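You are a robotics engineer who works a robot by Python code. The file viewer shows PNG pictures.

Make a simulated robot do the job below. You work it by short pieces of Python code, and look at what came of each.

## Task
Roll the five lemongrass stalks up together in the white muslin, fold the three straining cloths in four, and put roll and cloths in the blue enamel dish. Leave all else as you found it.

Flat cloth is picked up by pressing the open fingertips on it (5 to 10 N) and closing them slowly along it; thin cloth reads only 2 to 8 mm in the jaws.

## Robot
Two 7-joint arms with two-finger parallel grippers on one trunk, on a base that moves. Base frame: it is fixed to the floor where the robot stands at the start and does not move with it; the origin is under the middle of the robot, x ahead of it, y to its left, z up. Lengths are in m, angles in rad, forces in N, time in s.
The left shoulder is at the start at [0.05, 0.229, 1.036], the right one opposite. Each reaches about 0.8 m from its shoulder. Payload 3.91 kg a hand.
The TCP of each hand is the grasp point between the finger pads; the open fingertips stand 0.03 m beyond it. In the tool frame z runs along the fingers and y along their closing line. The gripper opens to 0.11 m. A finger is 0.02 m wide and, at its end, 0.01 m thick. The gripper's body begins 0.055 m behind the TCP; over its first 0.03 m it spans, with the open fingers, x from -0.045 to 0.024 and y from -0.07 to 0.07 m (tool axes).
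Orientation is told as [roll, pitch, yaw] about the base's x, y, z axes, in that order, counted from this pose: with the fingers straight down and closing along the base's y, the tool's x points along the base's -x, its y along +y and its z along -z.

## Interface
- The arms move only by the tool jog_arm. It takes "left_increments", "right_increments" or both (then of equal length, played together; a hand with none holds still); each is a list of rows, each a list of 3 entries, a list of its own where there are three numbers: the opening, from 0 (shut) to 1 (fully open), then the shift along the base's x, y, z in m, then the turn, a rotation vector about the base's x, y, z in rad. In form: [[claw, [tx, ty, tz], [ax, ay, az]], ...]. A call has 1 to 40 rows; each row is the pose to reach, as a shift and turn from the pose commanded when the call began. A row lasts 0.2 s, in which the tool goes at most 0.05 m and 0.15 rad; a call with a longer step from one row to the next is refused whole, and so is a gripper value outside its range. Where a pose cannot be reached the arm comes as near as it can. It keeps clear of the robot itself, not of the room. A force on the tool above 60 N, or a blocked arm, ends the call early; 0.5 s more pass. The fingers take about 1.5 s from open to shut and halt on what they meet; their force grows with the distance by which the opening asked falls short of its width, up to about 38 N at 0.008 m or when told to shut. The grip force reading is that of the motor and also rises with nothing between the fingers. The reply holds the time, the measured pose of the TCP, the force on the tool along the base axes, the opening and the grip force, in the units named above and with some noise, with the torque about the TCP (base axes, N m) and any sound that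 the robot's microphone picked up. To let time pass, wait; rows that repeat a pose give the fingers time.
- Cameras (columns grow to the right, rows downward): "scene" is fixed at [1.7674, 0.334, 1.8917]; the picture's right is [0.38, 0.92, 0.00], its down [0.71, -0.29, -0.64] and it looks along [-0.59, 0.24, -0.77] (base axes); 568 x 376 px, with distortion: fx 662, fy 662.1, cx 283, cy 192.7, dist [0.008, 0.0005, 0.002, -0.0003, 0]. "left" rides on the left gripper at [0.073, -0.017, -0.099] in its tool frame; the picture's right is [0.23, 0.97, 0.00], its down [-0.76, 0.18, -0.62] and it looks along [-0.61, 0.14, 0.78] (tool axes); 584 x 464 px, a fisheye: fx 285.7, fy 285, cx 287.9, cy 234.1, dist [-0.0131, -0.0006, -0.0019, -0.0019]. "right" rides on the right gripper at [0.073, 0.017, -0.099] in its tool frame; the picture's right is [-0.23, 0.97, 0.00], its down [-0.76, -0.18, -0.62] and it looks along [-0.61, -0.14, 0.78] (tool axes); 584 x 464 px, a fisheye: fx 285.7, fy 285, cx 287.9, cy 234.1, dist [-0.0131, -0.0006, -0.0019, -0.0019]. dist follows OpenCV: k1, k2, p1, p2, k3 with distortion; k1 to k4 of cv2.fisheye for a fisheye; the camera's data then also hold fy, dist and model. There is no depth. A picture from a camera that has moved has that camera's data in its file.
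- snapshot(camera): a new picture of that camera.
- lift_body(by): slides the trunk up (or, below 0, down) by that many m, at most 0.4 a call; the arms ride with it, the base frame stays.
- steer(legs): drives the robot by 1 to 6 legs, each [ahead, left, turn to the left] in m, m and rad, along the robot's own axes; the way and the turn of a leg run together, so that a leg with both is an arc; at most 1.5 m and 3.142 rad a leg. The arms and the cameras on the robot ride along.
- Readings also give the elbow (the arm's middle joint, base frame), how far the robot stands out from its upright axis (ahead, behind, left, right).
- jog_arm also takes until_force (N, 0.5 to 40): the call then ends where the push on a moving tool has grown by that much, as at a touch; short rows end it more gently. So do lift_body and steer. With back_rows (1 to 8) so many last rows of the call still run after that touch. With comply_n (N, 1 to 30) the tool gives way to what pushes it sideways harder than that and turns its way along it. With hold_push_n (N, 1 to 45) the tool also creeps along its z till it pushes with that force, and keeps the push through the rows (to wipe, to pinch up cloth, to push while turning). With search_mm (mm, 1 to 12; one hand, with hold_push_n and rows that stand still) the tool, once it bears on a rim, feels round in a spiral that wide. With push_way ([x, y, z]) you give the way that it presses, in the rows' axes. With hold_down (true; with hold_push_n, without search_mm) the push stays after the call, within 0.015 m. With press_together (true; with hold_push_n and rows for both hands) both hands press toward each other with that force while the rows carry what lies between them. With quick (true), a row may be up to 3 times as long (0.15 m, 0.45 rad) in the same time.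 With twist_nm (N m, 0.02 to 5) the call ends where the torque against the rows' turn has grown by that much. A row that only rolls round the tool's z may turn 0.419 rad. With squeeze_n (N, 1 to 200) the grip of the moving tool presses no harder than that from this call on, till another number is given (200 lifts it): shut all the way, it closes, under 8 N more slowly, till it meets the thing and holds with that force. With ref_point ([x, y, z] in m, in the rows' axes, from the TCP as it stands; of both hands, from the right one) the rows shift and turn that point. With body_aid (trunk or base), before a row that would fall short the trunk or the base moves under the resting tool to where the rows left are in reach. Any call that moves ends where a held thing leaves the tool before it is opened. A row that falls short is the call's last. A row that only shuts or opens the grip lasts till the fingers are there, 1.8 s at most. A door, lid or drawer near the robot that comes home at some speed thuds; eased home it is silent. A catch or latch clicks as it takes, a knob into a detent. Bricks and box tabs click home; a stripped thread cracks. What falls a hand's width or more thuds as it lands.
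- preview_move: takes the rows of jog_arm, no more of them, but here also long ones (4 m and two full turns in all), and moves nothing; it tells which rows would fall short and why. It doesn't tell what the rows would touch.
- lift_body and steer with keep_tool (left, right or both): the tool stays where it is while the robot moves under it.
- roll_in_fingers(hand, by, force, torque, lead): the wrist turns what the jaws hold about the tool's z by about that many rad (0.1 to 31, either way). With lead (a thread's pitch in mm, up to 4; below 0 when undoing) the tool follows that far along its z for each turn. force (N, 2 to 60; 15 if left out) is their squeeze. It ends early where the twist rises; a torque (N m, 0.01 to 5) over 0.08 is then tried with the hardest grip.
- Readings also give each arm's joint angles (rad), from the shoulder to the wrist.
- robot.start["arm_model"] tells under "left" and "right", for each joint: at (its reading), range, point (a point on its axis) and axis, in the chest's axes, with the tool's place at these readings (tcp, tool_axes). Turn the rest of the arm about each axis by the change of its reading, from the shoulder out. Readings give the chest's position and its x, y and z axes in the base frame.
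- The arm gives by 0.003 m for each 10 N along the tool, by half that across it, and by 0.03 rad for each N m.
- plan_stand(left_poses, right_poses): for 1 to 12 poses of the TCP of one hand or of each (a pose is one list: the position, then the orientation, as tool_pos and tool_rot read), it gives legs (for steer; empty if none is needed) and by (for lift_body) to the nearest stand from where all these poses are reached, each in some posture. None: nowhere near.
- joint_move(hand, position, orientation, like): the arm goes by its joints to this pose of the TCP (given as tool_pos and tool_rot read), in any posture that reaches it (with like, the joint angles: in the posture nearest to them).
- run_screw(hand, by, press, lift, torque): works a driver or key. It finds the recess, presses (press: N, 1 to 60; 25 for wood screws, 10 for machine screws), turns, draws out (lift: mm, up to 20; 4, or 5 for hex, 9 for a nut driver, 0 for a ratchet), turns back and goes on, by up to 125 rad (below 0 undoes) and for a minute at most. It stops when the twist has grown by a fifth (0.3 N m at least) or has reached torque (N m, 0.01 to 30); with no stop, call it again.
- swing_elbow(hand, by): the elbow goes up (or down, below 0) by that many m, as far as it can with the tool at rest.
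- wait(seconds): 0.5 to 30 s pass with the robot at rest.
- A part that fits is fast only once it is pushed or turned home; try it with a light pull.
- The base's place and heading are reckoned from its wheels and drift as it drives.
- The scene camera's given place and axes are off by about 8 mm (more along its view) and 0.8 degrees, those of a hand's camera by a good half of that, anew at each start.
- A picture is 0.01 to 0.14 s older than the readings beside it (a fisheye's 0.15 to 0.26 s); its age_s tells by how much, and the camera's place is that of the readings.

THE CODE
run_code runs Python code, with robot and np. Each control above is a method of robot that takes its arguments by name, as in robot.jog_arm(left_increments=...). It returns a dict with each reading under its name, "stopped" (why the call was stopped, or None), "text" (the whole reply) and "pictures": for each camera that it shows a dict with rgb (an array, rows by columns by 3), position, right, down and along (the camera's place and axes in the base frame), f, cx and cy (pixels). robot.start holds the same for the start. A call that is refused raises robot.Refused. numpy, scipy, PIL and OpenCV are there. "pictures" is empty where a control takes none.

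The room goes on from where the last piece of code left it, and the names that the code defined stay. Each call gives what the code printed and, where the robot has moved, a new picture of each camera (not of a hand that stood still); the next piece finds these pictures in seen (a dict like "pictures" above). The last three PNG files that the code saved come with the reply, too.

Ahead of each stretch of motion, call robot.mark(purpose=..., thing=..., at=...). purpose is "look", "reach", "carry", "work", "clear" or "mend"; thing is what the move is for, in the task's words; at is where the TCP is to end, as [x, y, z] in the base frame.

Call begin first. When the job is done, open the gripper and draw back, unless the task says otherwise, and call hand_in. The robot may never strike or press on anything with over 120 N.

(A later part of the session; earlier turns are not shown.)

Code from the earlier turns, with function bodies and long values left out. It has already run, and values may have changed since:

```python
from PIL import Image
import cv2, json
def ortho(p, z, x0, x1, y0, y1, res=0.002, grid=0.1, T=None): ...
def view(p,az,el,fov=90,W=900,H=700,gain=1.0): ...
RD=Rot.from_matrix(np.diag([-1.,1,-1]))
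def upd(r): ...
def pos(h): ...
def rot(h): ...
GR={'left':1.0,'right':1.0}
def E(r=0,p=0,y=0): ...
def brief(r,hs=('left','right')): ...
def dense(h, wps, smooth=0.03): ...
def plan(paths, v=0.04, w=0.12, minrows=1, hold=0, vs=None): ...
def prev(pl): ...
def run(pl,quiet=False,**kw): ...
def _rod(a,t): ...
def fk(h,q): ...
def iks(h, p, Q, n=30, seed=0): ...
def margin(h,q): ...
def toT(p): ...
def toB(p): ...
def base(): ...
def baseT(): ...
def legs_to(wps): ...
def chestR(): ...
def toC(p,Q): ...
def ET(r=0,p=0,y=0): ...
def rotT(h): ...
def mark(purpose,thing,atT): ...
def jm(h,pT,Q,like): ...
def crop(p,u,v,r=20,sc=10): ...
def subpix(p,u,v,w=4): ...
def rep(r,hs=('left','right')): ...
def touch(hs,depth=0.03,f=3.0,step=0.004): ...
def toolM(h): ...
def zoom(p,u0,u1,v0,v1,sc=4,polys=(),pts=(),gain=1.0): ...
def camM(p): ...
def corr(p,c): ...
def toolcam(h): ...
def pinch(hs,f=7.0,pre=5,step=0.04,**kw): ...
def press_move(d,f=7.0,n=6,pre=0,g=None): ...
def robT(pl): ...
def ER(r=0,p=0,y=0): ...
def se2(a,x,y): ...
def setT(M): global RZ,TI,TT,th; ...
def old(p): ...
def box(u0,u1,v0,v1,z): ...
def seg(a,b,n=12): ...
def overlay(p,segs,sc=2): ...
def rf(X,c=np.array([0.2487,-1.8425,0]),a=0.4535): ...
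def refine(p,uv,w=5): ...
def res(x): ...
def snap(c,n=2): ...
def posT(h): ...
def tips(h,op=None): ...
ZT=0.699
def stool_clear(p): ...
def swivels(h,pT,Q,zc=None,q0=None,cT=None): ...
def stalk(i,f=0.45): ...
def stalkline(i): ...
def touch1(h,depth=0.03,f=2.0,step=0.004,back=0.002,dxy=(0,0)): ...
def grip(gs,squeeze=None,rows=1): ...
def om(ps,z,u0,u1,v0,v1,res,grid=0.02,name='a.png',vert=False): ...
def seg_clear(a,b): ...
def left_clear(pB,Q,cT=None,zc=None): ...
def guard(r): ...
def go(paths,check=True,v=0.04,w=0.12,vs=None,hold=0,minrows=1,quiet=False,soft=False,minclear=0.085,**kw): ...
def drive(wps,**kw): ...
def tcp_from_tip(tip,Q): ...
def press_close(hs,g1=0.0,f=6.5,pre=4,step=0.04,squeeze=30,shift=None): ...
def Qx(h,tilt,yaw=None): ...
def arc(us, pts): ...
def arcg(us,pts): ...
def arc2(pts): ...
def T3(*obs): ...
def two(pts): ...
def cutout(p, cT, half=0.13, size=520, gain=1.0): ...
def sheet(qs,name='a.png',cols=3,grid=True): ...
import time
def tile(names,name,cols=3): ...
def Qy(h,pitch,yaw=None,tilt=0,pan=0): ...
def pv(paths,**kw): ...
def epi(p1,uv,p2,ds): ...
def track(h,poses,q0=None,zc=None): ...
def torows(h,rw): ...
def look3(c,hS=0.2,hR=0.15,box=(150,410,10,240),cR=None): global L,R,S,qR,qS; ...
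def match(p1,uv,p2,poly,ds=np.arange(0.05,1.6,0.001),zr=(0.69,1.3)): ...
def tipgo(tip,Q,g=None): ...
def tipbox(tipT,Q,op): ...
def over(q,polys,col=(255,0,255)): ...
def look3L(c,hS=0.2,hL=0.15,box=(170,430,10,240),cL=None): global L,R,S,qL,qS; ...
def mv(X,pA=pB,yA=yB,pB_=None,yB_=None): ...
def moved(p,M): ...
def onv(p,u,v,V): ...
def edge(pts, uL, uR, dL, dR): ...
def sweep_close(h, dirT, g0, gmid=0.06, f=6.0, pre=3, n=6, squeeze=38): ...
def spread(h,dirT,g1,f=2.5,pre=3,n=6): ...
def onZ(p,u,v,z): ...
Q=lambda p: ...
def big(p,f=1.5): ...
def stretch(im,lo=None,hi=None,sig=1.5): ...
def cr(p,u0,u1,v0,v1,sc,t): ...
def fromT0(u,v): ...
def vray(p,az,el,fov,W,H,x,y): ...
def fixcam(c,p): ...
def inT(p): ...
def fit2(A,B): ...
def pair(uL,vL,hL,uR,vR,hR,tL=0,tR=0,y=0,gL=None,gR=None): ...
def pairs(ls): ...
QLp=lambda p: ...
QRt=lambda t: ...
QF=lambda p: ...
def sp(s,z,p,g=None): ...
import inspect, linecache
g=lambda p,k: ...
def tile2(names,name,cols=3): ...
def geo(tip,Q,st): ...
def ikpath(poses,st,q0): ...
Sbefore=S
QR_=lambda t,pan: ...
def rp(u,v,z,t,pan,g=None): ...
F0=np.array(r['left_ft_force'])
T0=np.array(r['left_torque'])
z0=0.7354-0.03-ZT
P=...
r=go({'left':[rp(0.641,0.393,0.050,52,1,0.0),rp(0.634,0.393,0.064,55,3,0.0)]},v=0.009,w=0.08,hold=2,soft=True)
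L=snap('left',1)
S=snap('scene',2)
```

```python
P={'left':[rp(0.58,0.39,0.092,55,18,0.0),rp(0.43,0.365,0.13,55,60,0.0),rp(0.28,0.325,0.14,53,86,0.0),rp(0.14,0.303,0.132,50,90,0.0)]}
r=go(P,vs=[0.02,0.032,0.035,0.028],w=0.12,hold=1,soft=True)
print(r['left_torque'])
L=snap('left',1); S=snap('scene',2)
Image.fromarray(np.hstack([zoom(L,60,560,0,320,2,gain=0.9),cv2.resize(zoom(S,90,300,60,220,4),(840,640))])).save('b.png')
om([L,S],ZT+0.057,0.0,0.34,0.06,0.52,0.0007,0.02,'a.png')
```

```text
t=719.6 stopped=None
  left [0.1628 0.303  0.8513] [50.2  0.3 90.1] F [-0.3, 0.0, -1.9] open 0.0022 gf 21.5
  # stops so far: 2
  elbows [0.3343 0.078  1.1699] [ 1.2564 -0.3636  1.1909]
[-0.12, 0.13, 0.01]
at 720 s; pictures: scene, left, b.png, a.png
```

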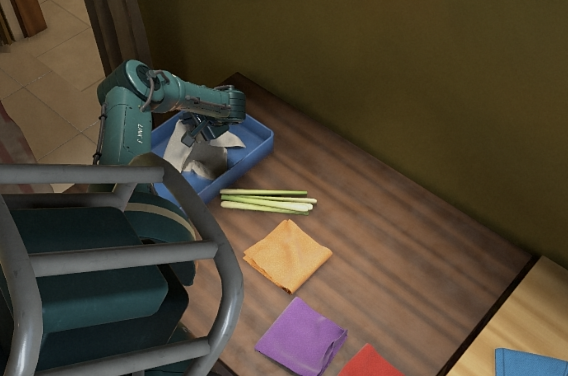

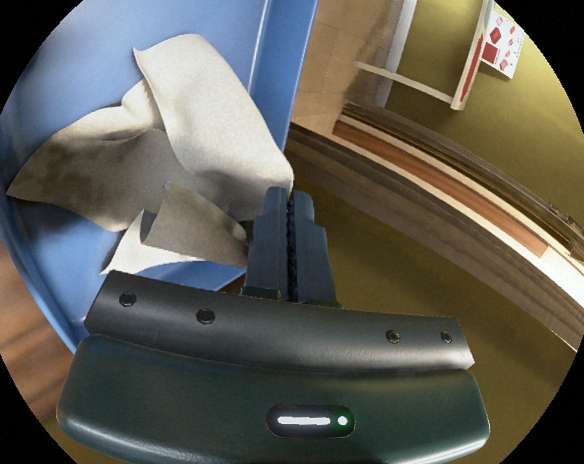

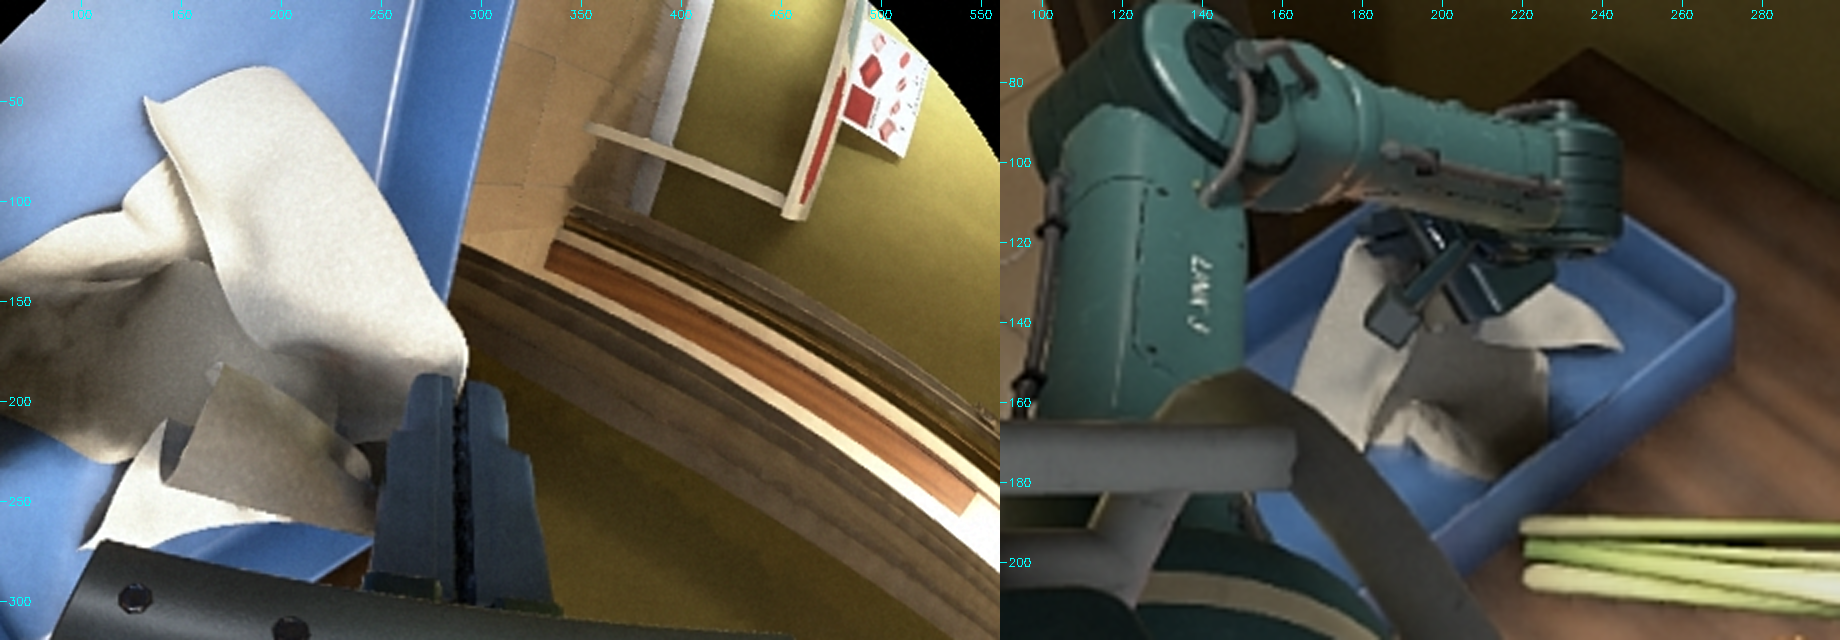

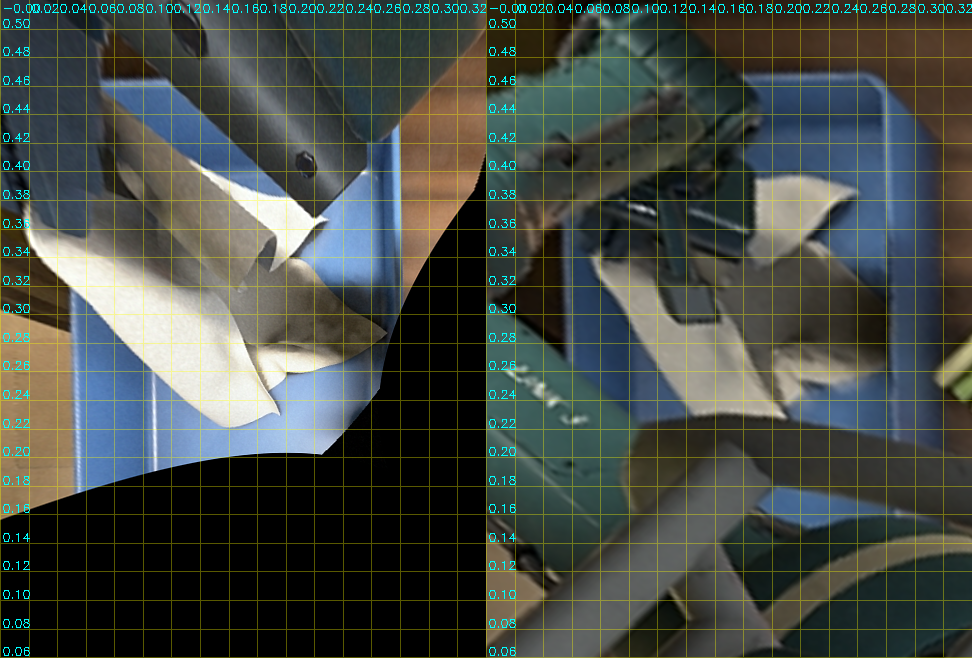

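```python
S=snap('scene',8)
Image.fromarray(zoom(S,200,340,165,235,10)).save('b.png')
om([Sbefore,S],ZT+0.057,-0.02,0.36,0.05,0.55,0.0007,0.02,'a.png')
om([S],ZT+0.008,0.24,0.62,0.14,0.48,0.0004,0.02,'c.png')
print(r['text'][-600:])
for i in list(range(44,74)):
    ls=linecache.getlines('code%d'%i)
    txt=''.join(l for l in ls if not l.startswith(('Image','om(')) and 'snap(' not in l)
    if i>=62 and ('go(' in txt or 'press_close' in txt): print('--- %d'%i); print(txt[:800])
```

```text
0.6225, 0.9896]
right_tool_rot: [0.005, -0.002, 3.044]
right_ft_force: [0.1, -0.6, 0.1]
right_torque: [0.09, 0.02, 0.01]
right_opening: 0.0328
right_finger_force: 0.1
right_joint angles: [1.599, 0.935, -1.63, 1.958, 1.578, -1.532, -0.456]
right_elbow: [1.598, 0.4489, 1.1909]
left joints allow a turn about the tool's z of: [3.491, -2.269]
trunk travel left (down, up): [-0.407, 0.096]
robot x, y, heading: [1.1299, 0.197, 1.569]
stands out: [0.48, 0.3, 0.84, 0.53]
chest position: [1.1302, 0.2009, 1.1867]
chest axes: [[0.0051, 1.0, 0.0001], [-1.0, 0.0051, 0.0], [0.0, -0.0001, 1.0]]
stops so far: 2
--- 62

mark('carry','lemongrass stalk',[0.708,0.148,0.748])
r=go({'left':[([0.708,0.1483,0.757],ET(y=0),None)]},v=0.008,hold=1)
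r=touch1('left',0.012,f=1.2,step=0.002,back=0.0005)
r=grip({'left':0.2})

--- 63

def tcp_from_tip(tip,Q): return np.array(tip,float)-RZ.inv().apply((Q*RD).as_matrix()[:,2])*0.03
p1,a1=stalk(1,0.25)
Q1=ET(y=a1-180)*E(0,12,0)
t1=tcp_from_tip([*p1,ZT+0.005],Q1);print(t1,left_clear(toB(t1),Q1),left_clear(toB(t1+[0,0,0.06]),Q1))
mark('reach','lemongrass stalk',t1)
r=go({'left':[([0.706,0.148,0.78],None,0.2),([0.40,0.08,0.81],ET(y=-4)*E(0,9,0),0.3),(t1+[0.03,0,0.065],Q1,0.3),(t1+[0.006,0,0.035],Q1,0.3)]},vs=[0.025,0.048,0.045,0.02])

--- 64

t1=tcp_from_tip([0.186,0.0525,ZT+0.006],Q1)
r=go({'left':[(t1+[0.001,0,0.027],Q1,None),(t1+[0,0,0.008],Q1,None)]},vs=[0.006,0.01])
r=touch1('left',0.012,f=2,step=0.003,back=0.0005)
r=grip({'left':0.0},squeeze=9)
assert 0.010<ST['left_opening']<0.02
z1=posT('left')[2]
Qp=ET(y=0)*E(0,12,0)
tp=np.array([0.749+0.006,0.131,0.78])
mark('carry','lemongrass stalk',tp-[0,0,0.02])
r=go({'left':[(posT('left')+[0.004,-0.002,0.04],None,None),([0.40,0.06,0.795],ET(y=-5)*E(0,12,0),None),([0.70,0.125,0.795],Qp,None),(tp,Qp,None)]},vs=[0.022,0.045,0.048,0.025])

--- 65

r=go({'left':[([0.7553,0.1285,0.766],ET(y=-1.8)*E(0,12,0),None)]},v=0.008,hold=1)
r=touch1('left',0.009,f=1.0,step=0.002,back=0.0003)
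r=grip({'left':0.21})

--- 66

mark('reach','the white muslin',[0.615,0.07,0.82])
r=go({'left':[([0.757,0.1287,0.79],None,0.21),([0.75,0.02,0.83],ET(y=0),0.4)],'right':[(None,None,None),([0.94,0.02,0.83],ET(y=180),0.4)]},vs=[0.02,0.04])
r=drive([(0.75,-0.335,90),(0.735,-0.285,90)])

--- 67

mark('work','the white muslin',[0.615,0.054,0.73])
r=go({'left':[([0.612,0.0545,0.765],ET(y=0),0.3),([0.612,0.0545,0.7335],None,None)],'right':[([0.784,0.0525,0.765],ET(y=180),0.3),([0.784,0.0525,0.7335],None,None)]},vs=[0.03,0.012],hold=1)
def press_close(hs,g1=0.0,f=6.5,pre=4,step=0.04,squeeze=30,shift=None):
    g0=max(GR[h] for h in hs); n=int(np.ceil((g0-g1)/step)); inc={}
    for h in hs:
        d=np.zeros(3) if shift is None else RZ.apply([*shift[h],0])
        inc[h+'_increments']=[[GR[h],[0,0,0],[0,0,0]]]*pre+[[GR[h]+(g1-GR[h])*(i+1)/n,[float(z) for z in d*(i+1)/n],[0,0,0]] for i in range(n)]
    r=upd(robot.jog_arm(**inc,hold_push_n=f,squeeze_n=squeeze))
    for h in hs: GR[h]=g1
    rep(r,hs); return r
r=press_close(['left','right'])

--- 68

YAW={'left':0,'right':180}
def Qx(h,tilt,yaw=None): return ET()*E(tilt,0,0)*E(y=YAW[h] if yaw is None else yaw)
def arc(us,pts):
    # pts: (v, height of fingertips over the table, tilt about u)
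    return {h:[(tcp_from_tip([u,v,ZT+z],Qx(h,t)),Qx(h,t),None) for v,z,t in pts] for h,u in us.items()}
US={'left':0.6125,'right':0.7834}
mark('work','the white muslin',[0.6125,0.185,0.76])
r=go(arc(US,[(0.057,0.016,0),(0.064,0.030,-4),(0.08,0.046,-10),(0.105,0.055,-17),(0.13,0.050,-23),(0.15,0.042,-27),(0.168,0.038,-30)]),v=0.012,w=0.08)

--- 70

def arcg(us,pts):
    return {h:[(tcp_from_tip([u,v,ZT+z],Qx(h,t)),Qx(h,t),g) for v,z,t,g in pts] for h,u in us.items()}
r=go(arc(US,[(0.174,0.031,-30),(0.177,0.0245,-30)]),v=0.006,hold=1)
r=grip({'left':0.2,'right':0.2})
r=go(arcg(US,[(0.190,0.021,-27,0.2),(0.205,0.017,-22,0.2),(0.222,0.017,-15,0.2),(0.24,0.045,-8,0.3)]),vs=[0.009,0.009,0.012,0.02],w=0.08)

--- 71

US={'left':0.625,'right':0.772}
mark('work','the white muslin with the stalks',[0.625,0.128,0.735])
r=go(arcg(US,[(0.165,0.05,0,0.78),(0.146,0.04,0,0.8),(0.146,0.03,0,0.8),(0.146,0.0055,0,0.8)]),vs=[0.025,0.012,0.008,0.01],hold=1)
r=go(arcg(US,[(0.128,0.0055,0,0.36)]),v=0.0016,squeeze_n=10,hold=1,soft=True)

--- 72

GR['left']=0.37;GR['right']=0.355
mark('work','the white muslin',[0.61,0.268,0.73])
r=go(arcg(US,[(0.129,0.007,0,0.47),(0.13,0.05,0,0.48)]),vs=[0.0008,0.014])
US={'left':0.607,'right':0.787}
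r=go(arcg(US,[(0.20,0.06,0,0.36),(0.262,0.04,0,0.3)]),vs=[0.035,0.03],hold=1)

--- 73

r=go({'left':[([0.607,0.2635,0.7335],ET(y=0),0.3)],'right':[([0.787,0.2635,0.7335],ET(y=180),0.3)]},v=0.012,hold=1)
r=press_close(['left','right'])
at 720 s; pictures: b.png, a.png, c.png
```

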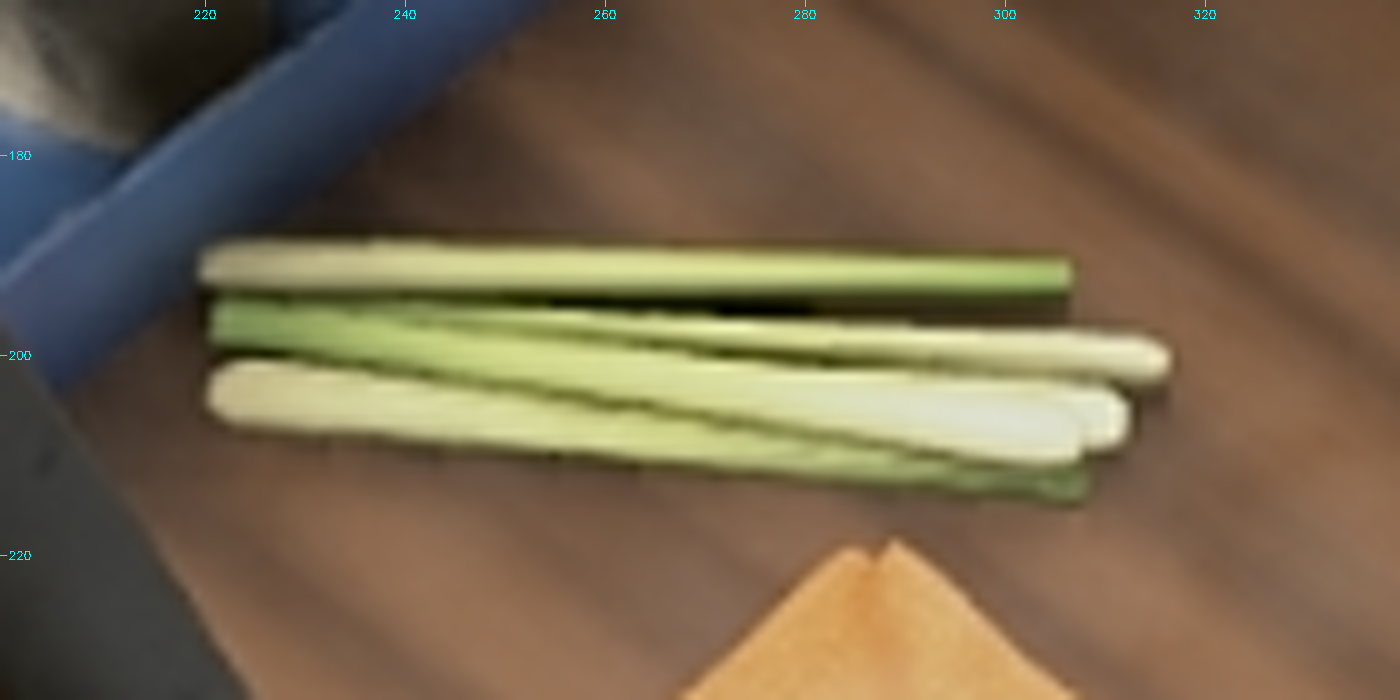

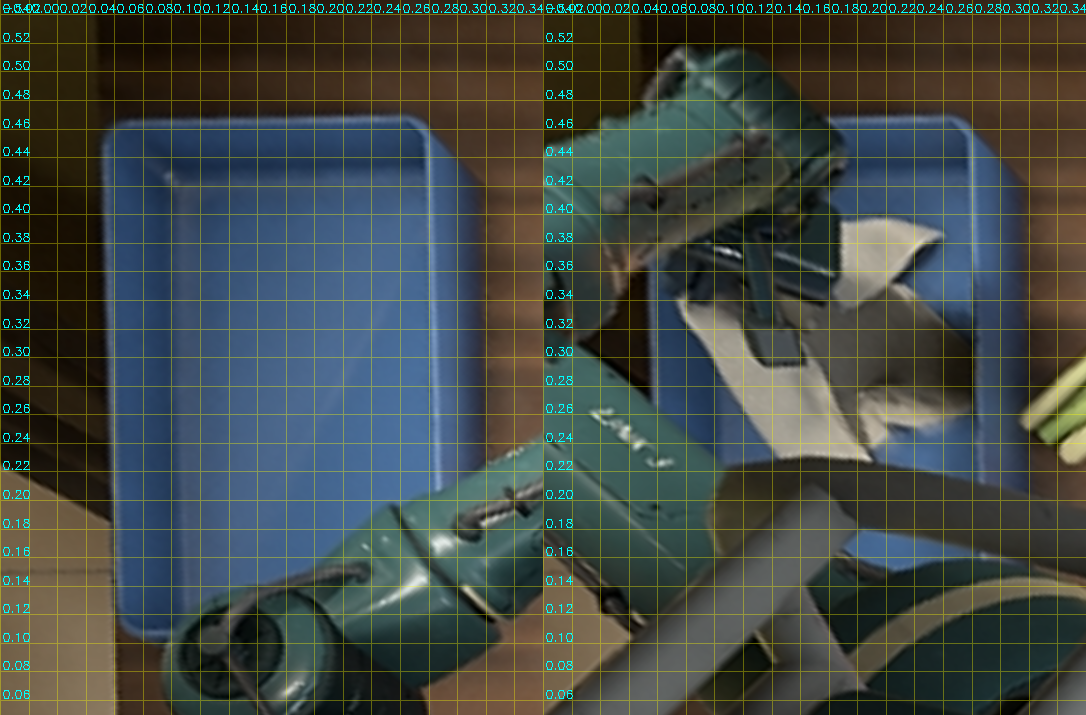

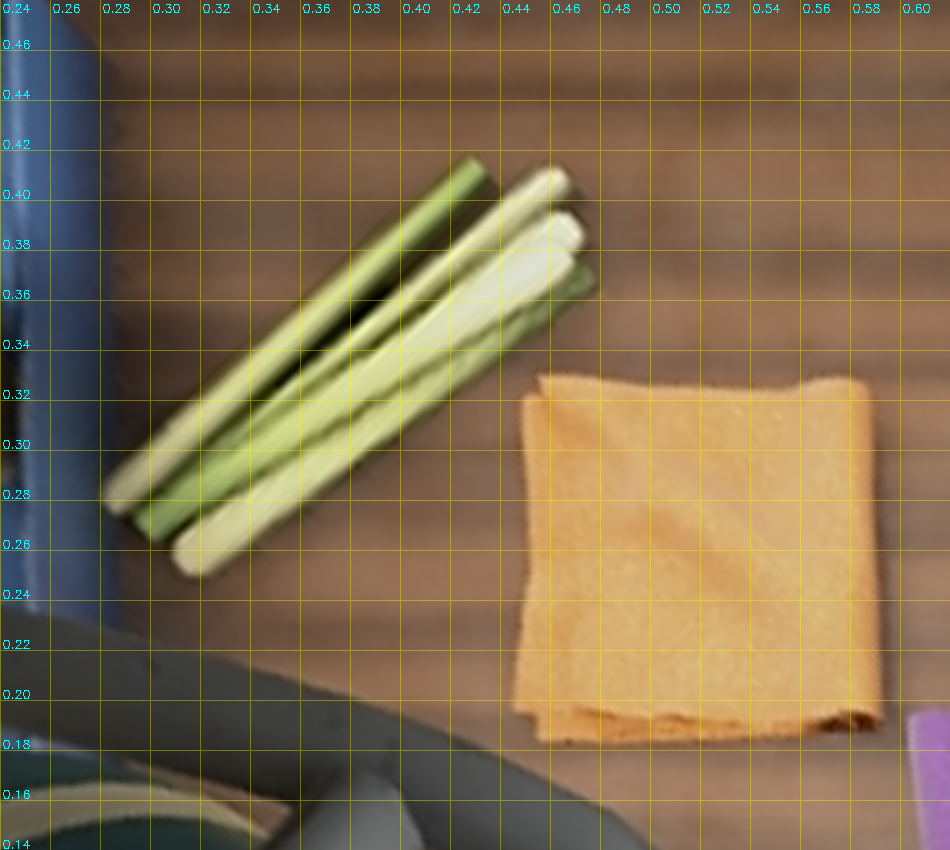

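```python
mark('mend','the white muslin',(0.755,0.32,0.745))
P={'left':[rp(0.165,0.31,0.24,48,88,0.0),rp(0.26,0.335,0.295,46,75,0.0),rp(0.52,0.44,0.29,42,35,0.0),rp(0.72,0.515,0.265,42,4,0.0),rp(0.755,0.52,0.25,42,0,0.0)]}
pv(P)
r=go(P,vs=[0.03,0.04,0.045,0.04,0.02],w=0.13,hold=1,squeeze_n=38)
time.sleep(1.0)
L=snap('left',2); S=snap('scene',4); R=snap('right',2)
Image.fromarray(np.hstack([zoom(L,40,440,0,320,3,gain=0.9),cv2.resize(zoom(S,340,500,100,280,5),(853,960))])).save('b.png')
```

```text
20 rows; clear 0.14162062412946438 | every row is in reach
t=725.0 stopped=None
  left [0.7559 0.5    0.9702] [41.7 -0.2  0.1] F [-0.4, 0.3, -2.1] open 0.0022 gf 21.1
  # stops so far: 2
  elbows [0.5305 0.1753 1.0871] [ 1.2564 -0.3636  1.1909]
at 727 s; pictures: scene, left
```

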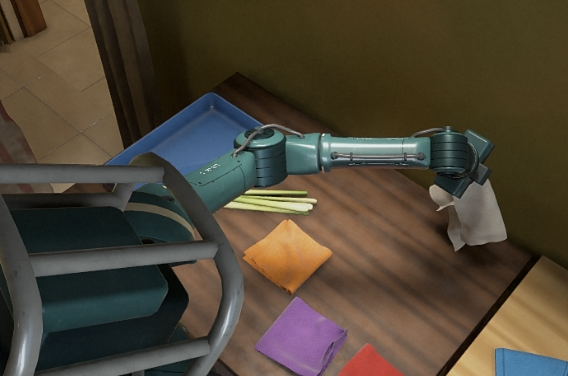

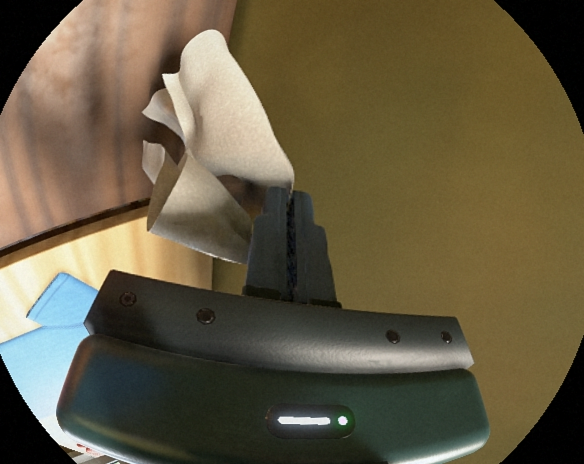

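```python
L=snap('left',4); S=snap('scene',6); R=snap('right',2)
a=zoom(L,100,340,10,290,3,gain=0.9); b=zoom(S,400,530,130,270,6)
Image.fromarray(np.hstack([a,b])).save('m1.png'); print(a.shape,b.shape)
```

```text
(840, 720, 3) (840, 780, 3)
at 727 s; pictures: m1.png
```

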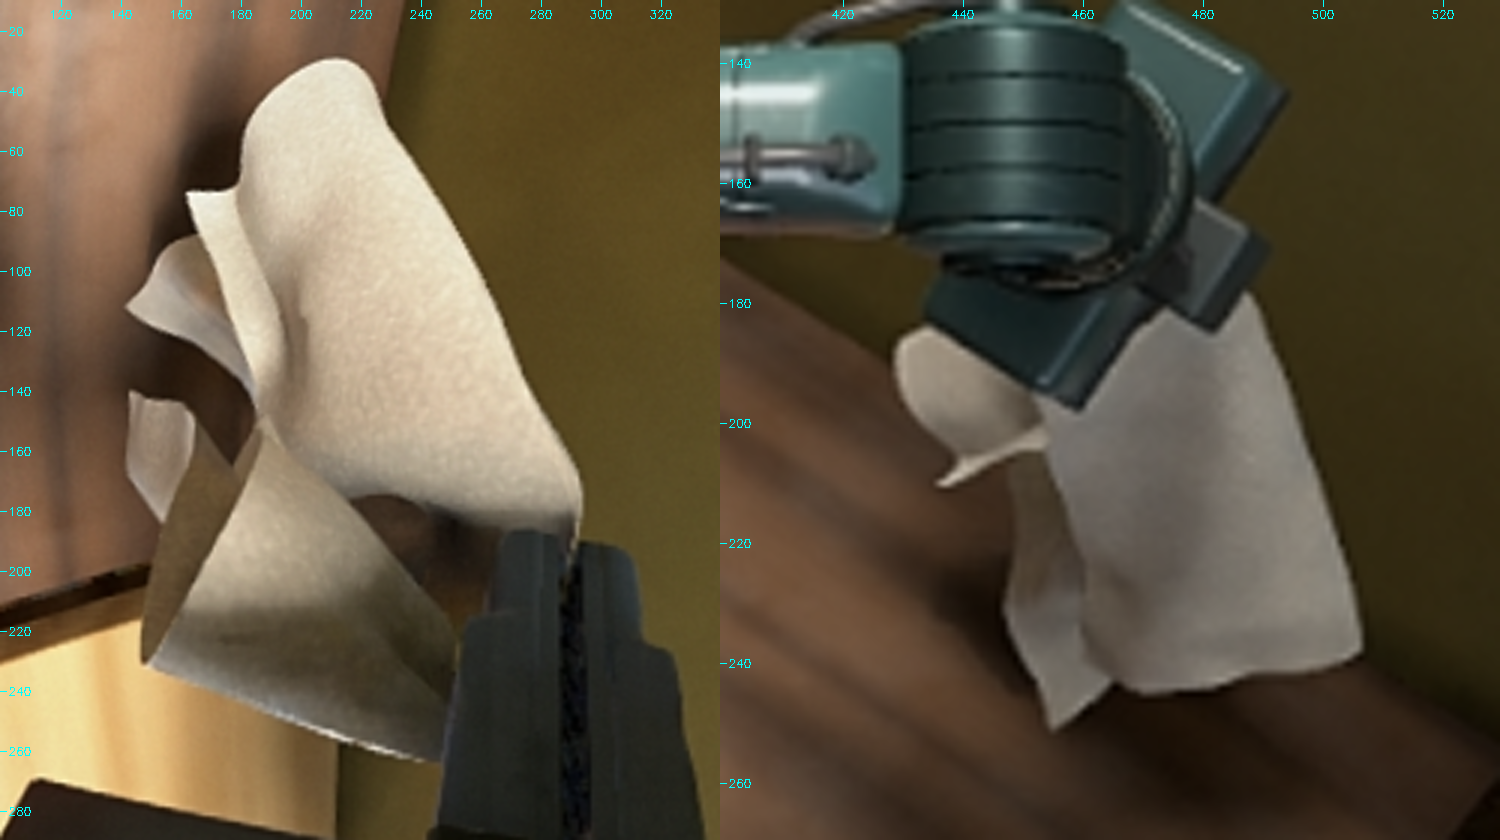

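```python
P={'left':[rp(0.755,0.485,0.205,40,0,0.0),rp(0.755,0.41,0.14,36,0,0.0),rp(0.755,0.335,0.10,30,0,0.0)]}
r=go(P,v=0.022,hold=1)
L=snap('left',3); S=snap('scene',6)
a=zoom(L,80,400,10,290,3,gain=0.9); b=zoom(S,360,520,170,310,6)
Image.fromarray(np.hstack([a,b])).save('m2.png')
```

```text
t=729.8 stopped=None
  left [0.7535 0.3194 0.8257] [29.9  0.1 -0.1] F [-0.6, 0.1, -2.0] open 0.0022 gf 21.4
  # stops so far: 2
  elbows [0.4707 0.1335 1.034 ] [ 1.2564 -0.3636  1.1909]
at 730 s; pictures: scene, left, m2.png
```

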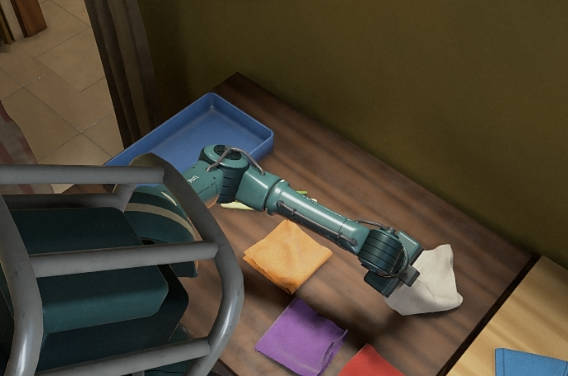

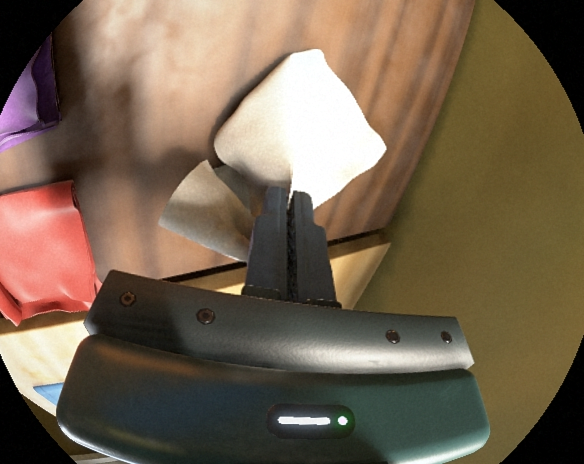

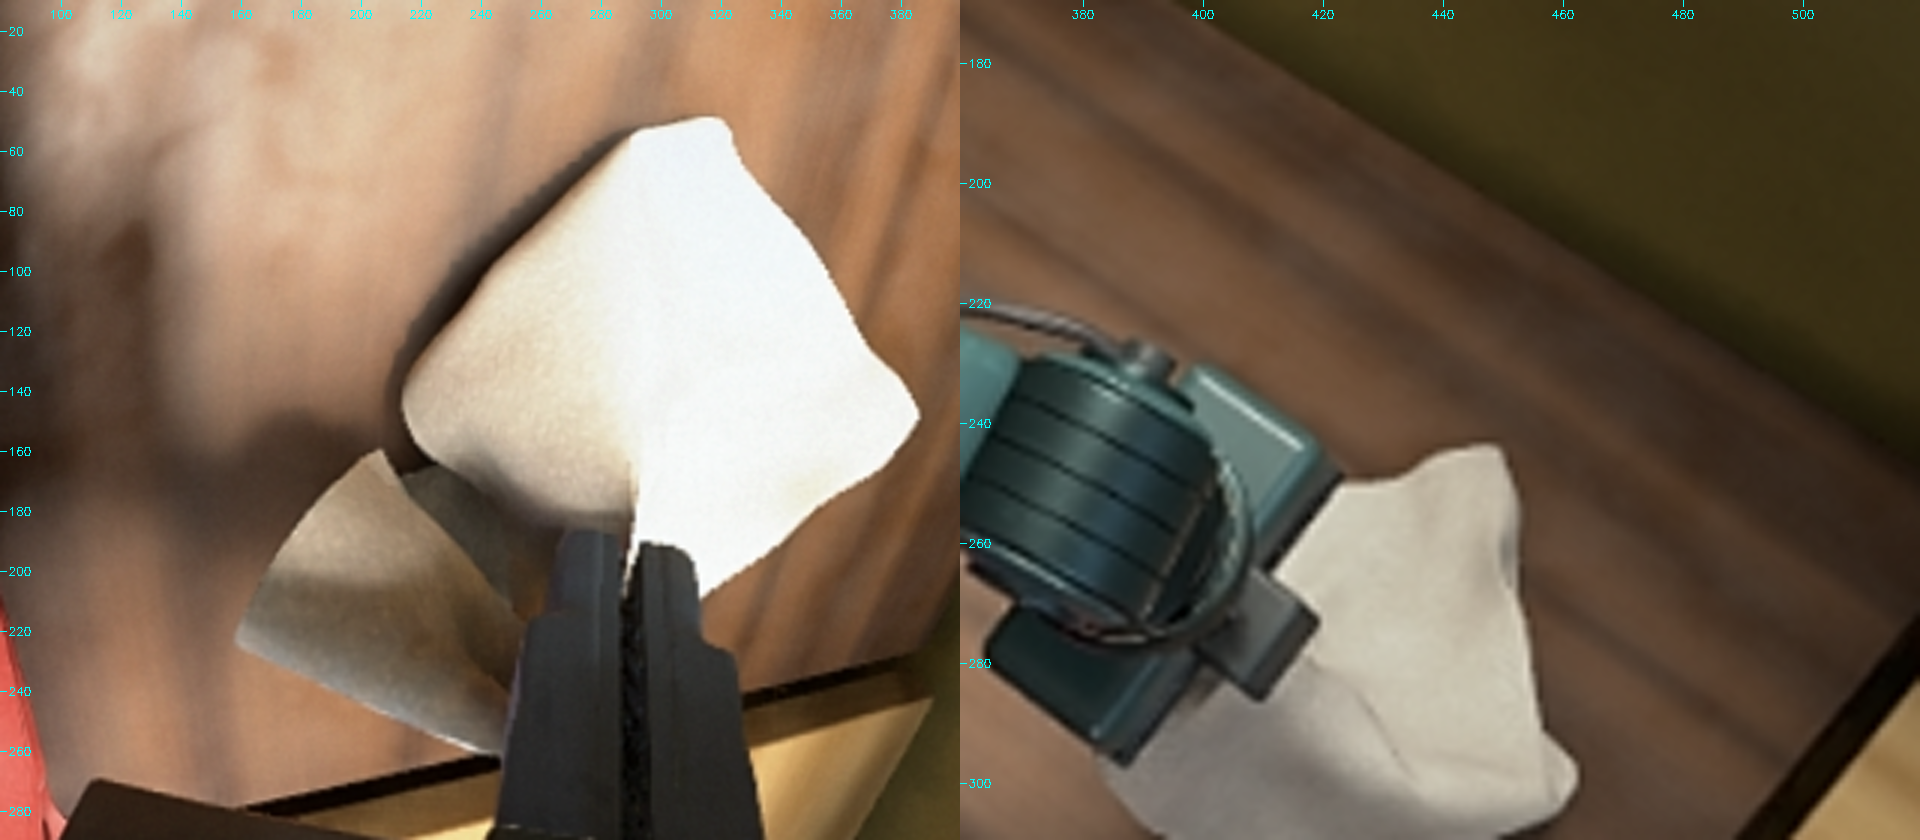

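```python
P={'left':[rp(0.745,0.345,0.06,24,0,0.0),rp(0.738,0.352,0.03,18,0,0.0)]}
r=go(P,v=0.018,quiet=True)
r=grip({'left':0.25})
AX=np.array([np.cos(np.radians(7)),np.sin(np.radians(7)),0]); E0=np.array([0.6085,0.122,ZT])
QF=lambda p:Qy('left',p,-90,pan=7)
def sp(s,z,p,g=None): return tipgo(E0+AX*s+[0,0,z],QF(p),g)
mark('reach','straining cloth (purple)',(0.62,0.123,0.737))
P={'left':[rp(0.738,0.335,0.085,16,0,0.3),tipgo([0.68,0.24,ZT+0.115],Qy('left',0,-42,tilt=6),0.33),sp(0.012,0.085,-3,0.33),sp(0.014,0.045,-6,0.33)]}
pv(P,w=0.14)
r=go(P,vs=[0.025,0.04,0.04,0.022],w=0.14,hold=1)
L=snap('left',4); S=snap('scene',4)
om([L,S],ZT+0.005,0.56,0.78,0.02,0.24,0.0003,0.01,'m1.png')
Image.fromarray(zoom(L,160,500,20,300,4,gain=1.3)).save('m2.png')
```

```text
t=732.8 stopped=None
  left [0.7387 0.3432 0.7572] [18.2 -0.1  0.1] F [-0.5, 0.1, -1.7] open 0.0272 gf 0.0
  # stops so far: 2
14 rows; clear 0.16544212168106712 | every row is in reach
t=736.4 stopped=None
  left [0.6191 0.1224 0.7735] [  6.    0.2 -83.2] F [-0.4, -0.3, -1.5] open 0.037 gf 0.0
  # stops so far: 2
  elbows [0.3496 0.0888 1.1271] [ 1.2564 -0.3636  1.1909]
at 736 s; pictures: scene, left, m1.png, m2.png
```

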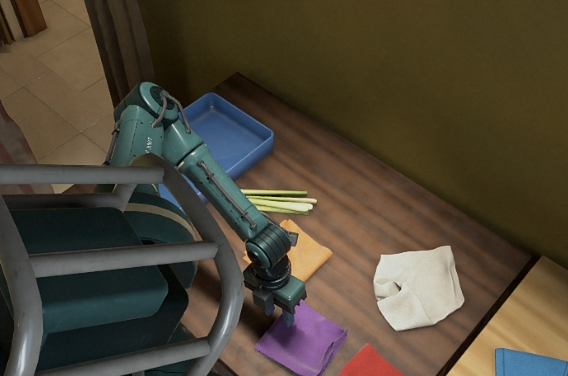

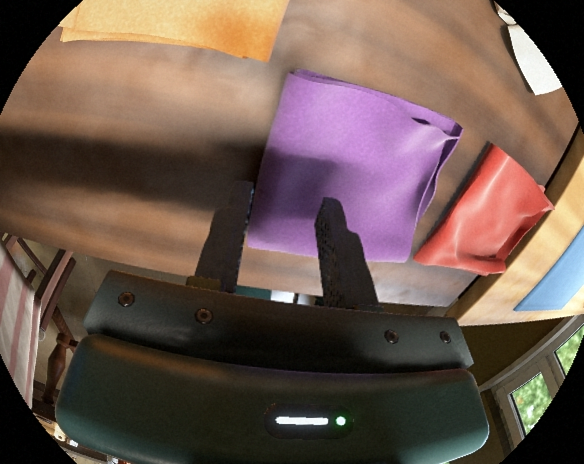

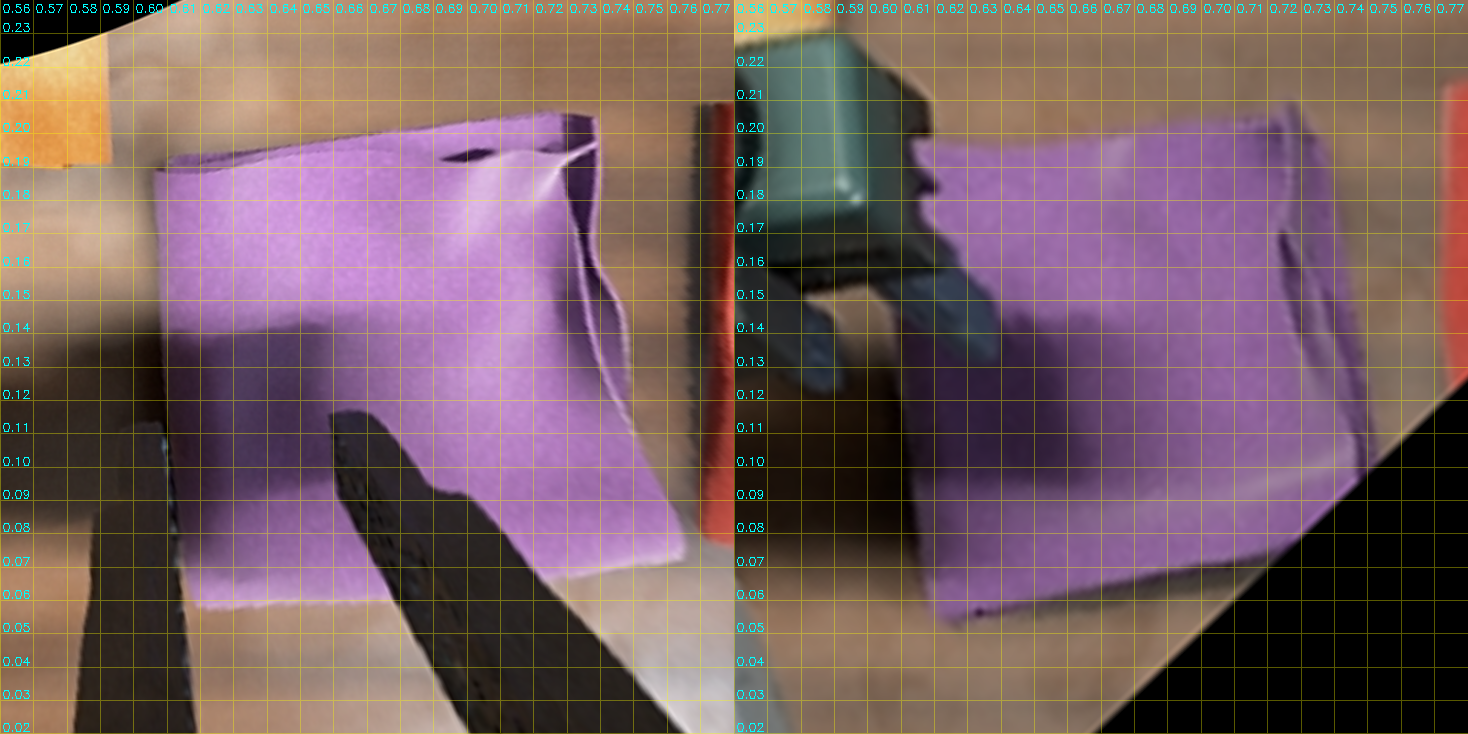

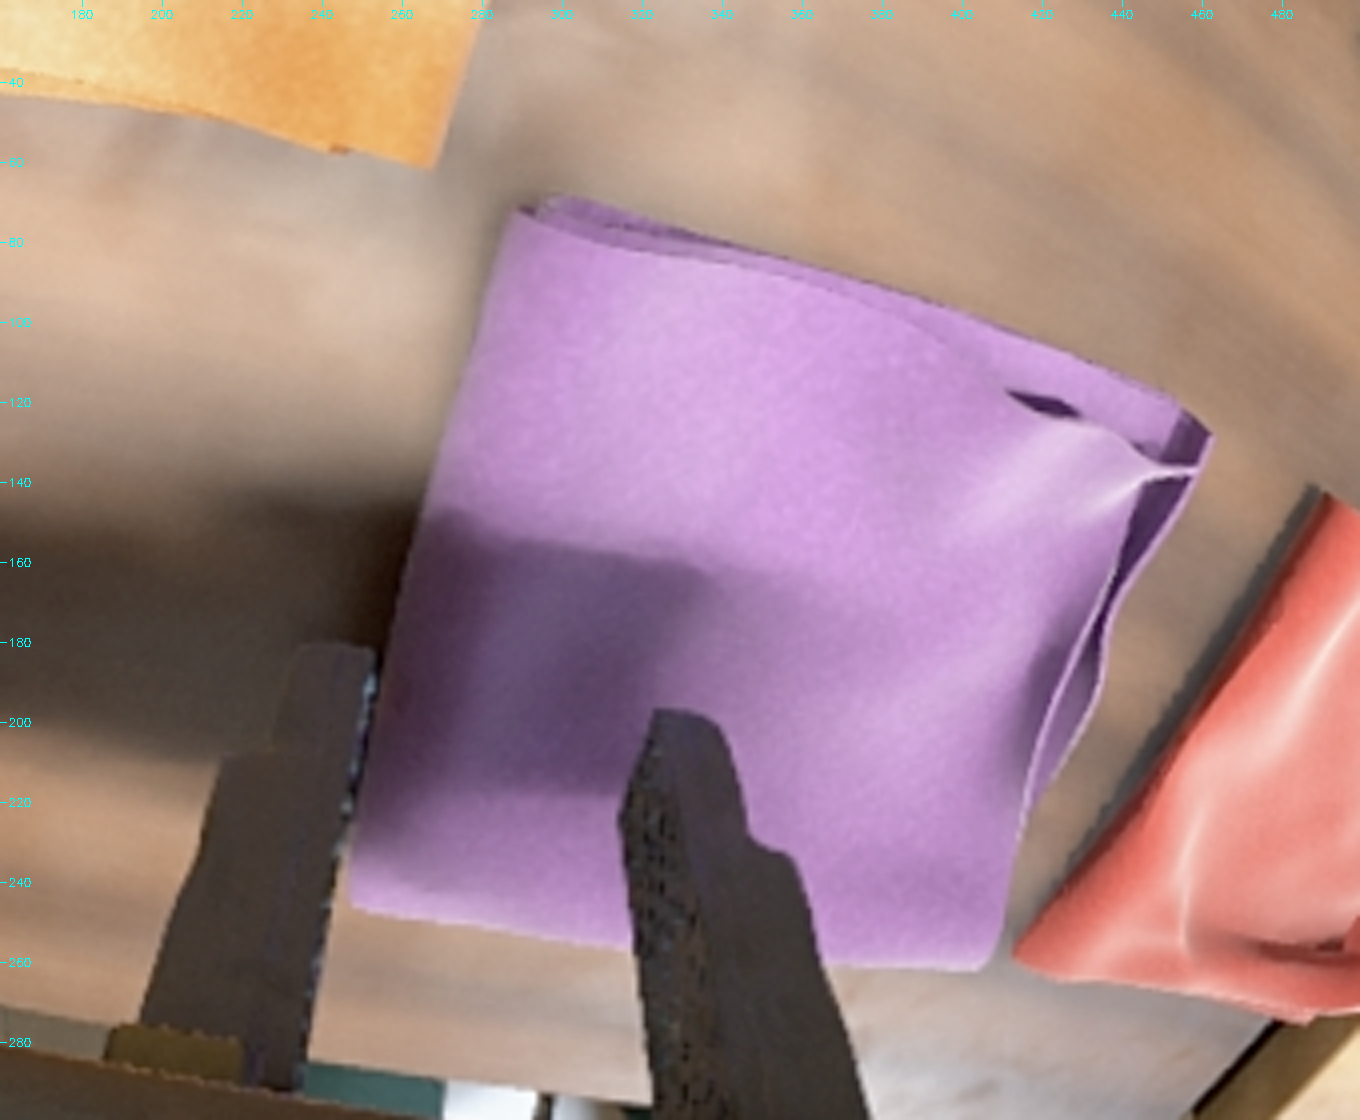

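```python
E0=np.array([0.610,0.122,ZT])
r=go({'left':[sp(0.015,0.0095,-6,0.33)]},v=0.012)
r=sweep_close('left',AX[:2],0.33,pre=2)
L=snap('left',3); S=snap('scene',4)
Image.fromarray(np.hstack([zoom(L,160,500,20,300,3,gain=1.3),zoom(S,240,380,236,376,6)])).save('m2.png')
```

```text
t=737.7 stopped=None
  left [0.6223 0.1242 0.7388] [  5.9   0.2 -82.8] F [-0.4, -0.2, -1.2] open 0.037 gf 0.1
  # stops so far: 2
  elbows [0.3594 0.0906 1.1019] [ 1.2564 -0.3636  1.1909]
t=739.8 stopped=None
  left [0.6378 0.1261 0.7348] [  6.2   0.2 -82.7] F [-1.7, -2.0, 5.4] open 0.0078 gf 27.9
  # stops so far: 2
at 740 s; pictures: scene, left, m2.png
```

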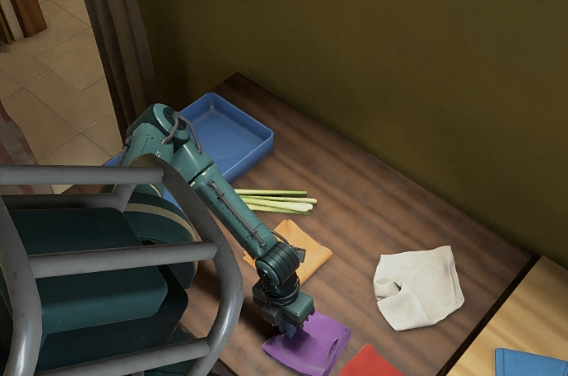

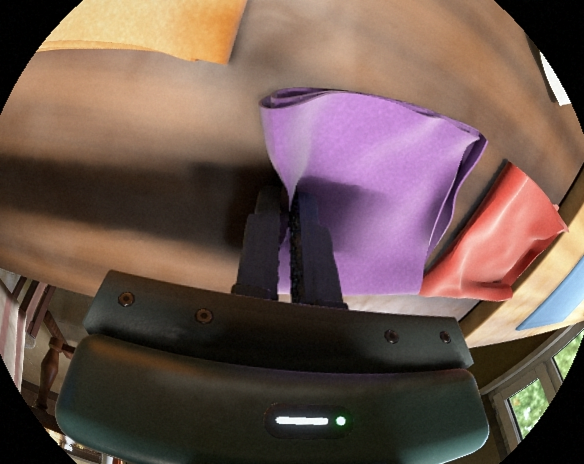

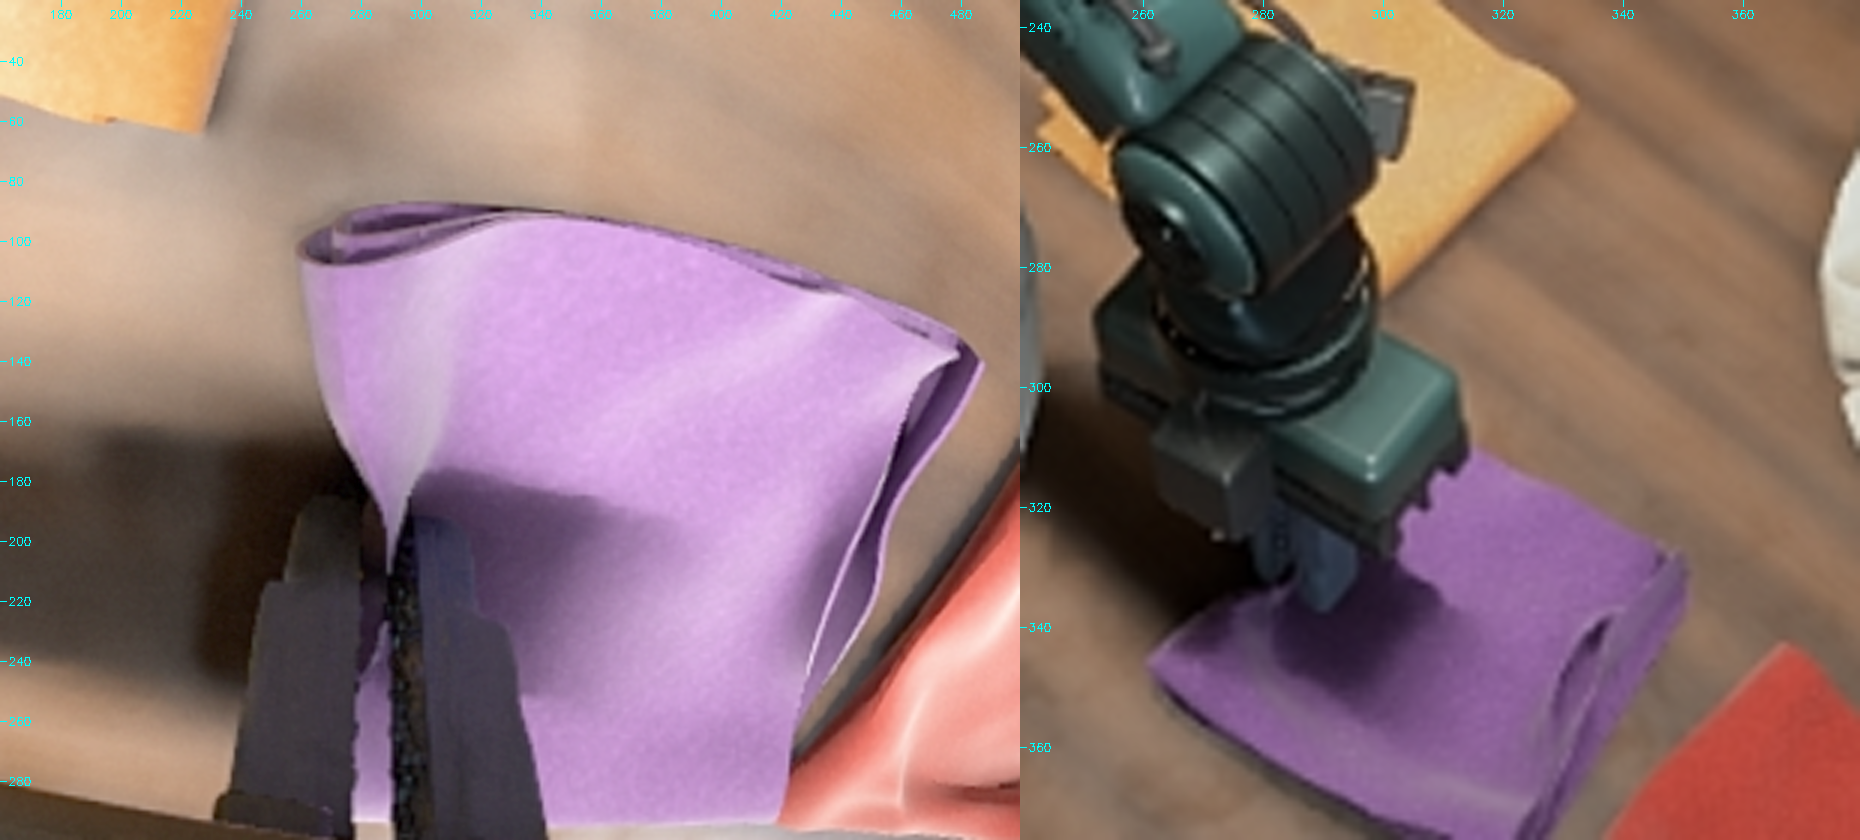

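```python
mark('carry','straining cloth (purple)',(0.203,0.29,0.747))
def cp(u,v,z,t,p=0,yaw=0,g=0.0): return tipgo([u,v,ZT+z],Qy('left',p,yaw,tilt=t),g)
P1={'left':[sp(0.04,0.04,-3,0.0),sp(0.06,0.11,0,0.0),cp(0.64,0.17,0.185,4,0,-72)]}
r=go(P1,vs=[0.015,0.025,0.03],hold=1)
L=snap('left',2); S=snap('scene',3)
Image.fromarray(np.hstack([zoom(L,160,500,20,300,3,gain=1.3),zoom(S,240,380,200,340,6)])).save('m2.png')
P2={'left':[cp(0.46,0.31,0.225,14,4,-35),cp(0.27,0.43,0.23,24,8,-5),cp(0.203,0.455,0.215,27,8),cp(0.203,0.445,0.16,27,8),cp(0.203,0.385,0.105,25,6),cp(0.203,0.32,0.045,22,4),cp(0.203,0.29,0.022,20,3)]}
pv(P2)
```

```text
t=742.5 stopped=None
  left [0.6401 0.1679 0.9113] [  0.9   3.4 -72. ] F [-0.4, -0.3, -1.9] open 0.0034 gf 10.8
  # stops so far: 2
  elbows [0.3513 0.0964 1.1559] [ 1.2564 -0.3636  1.1909]
21 rows; clear 0.12256386829308898 | every row is in reach
at 745 s; pictures: scene, left, m2.png
```

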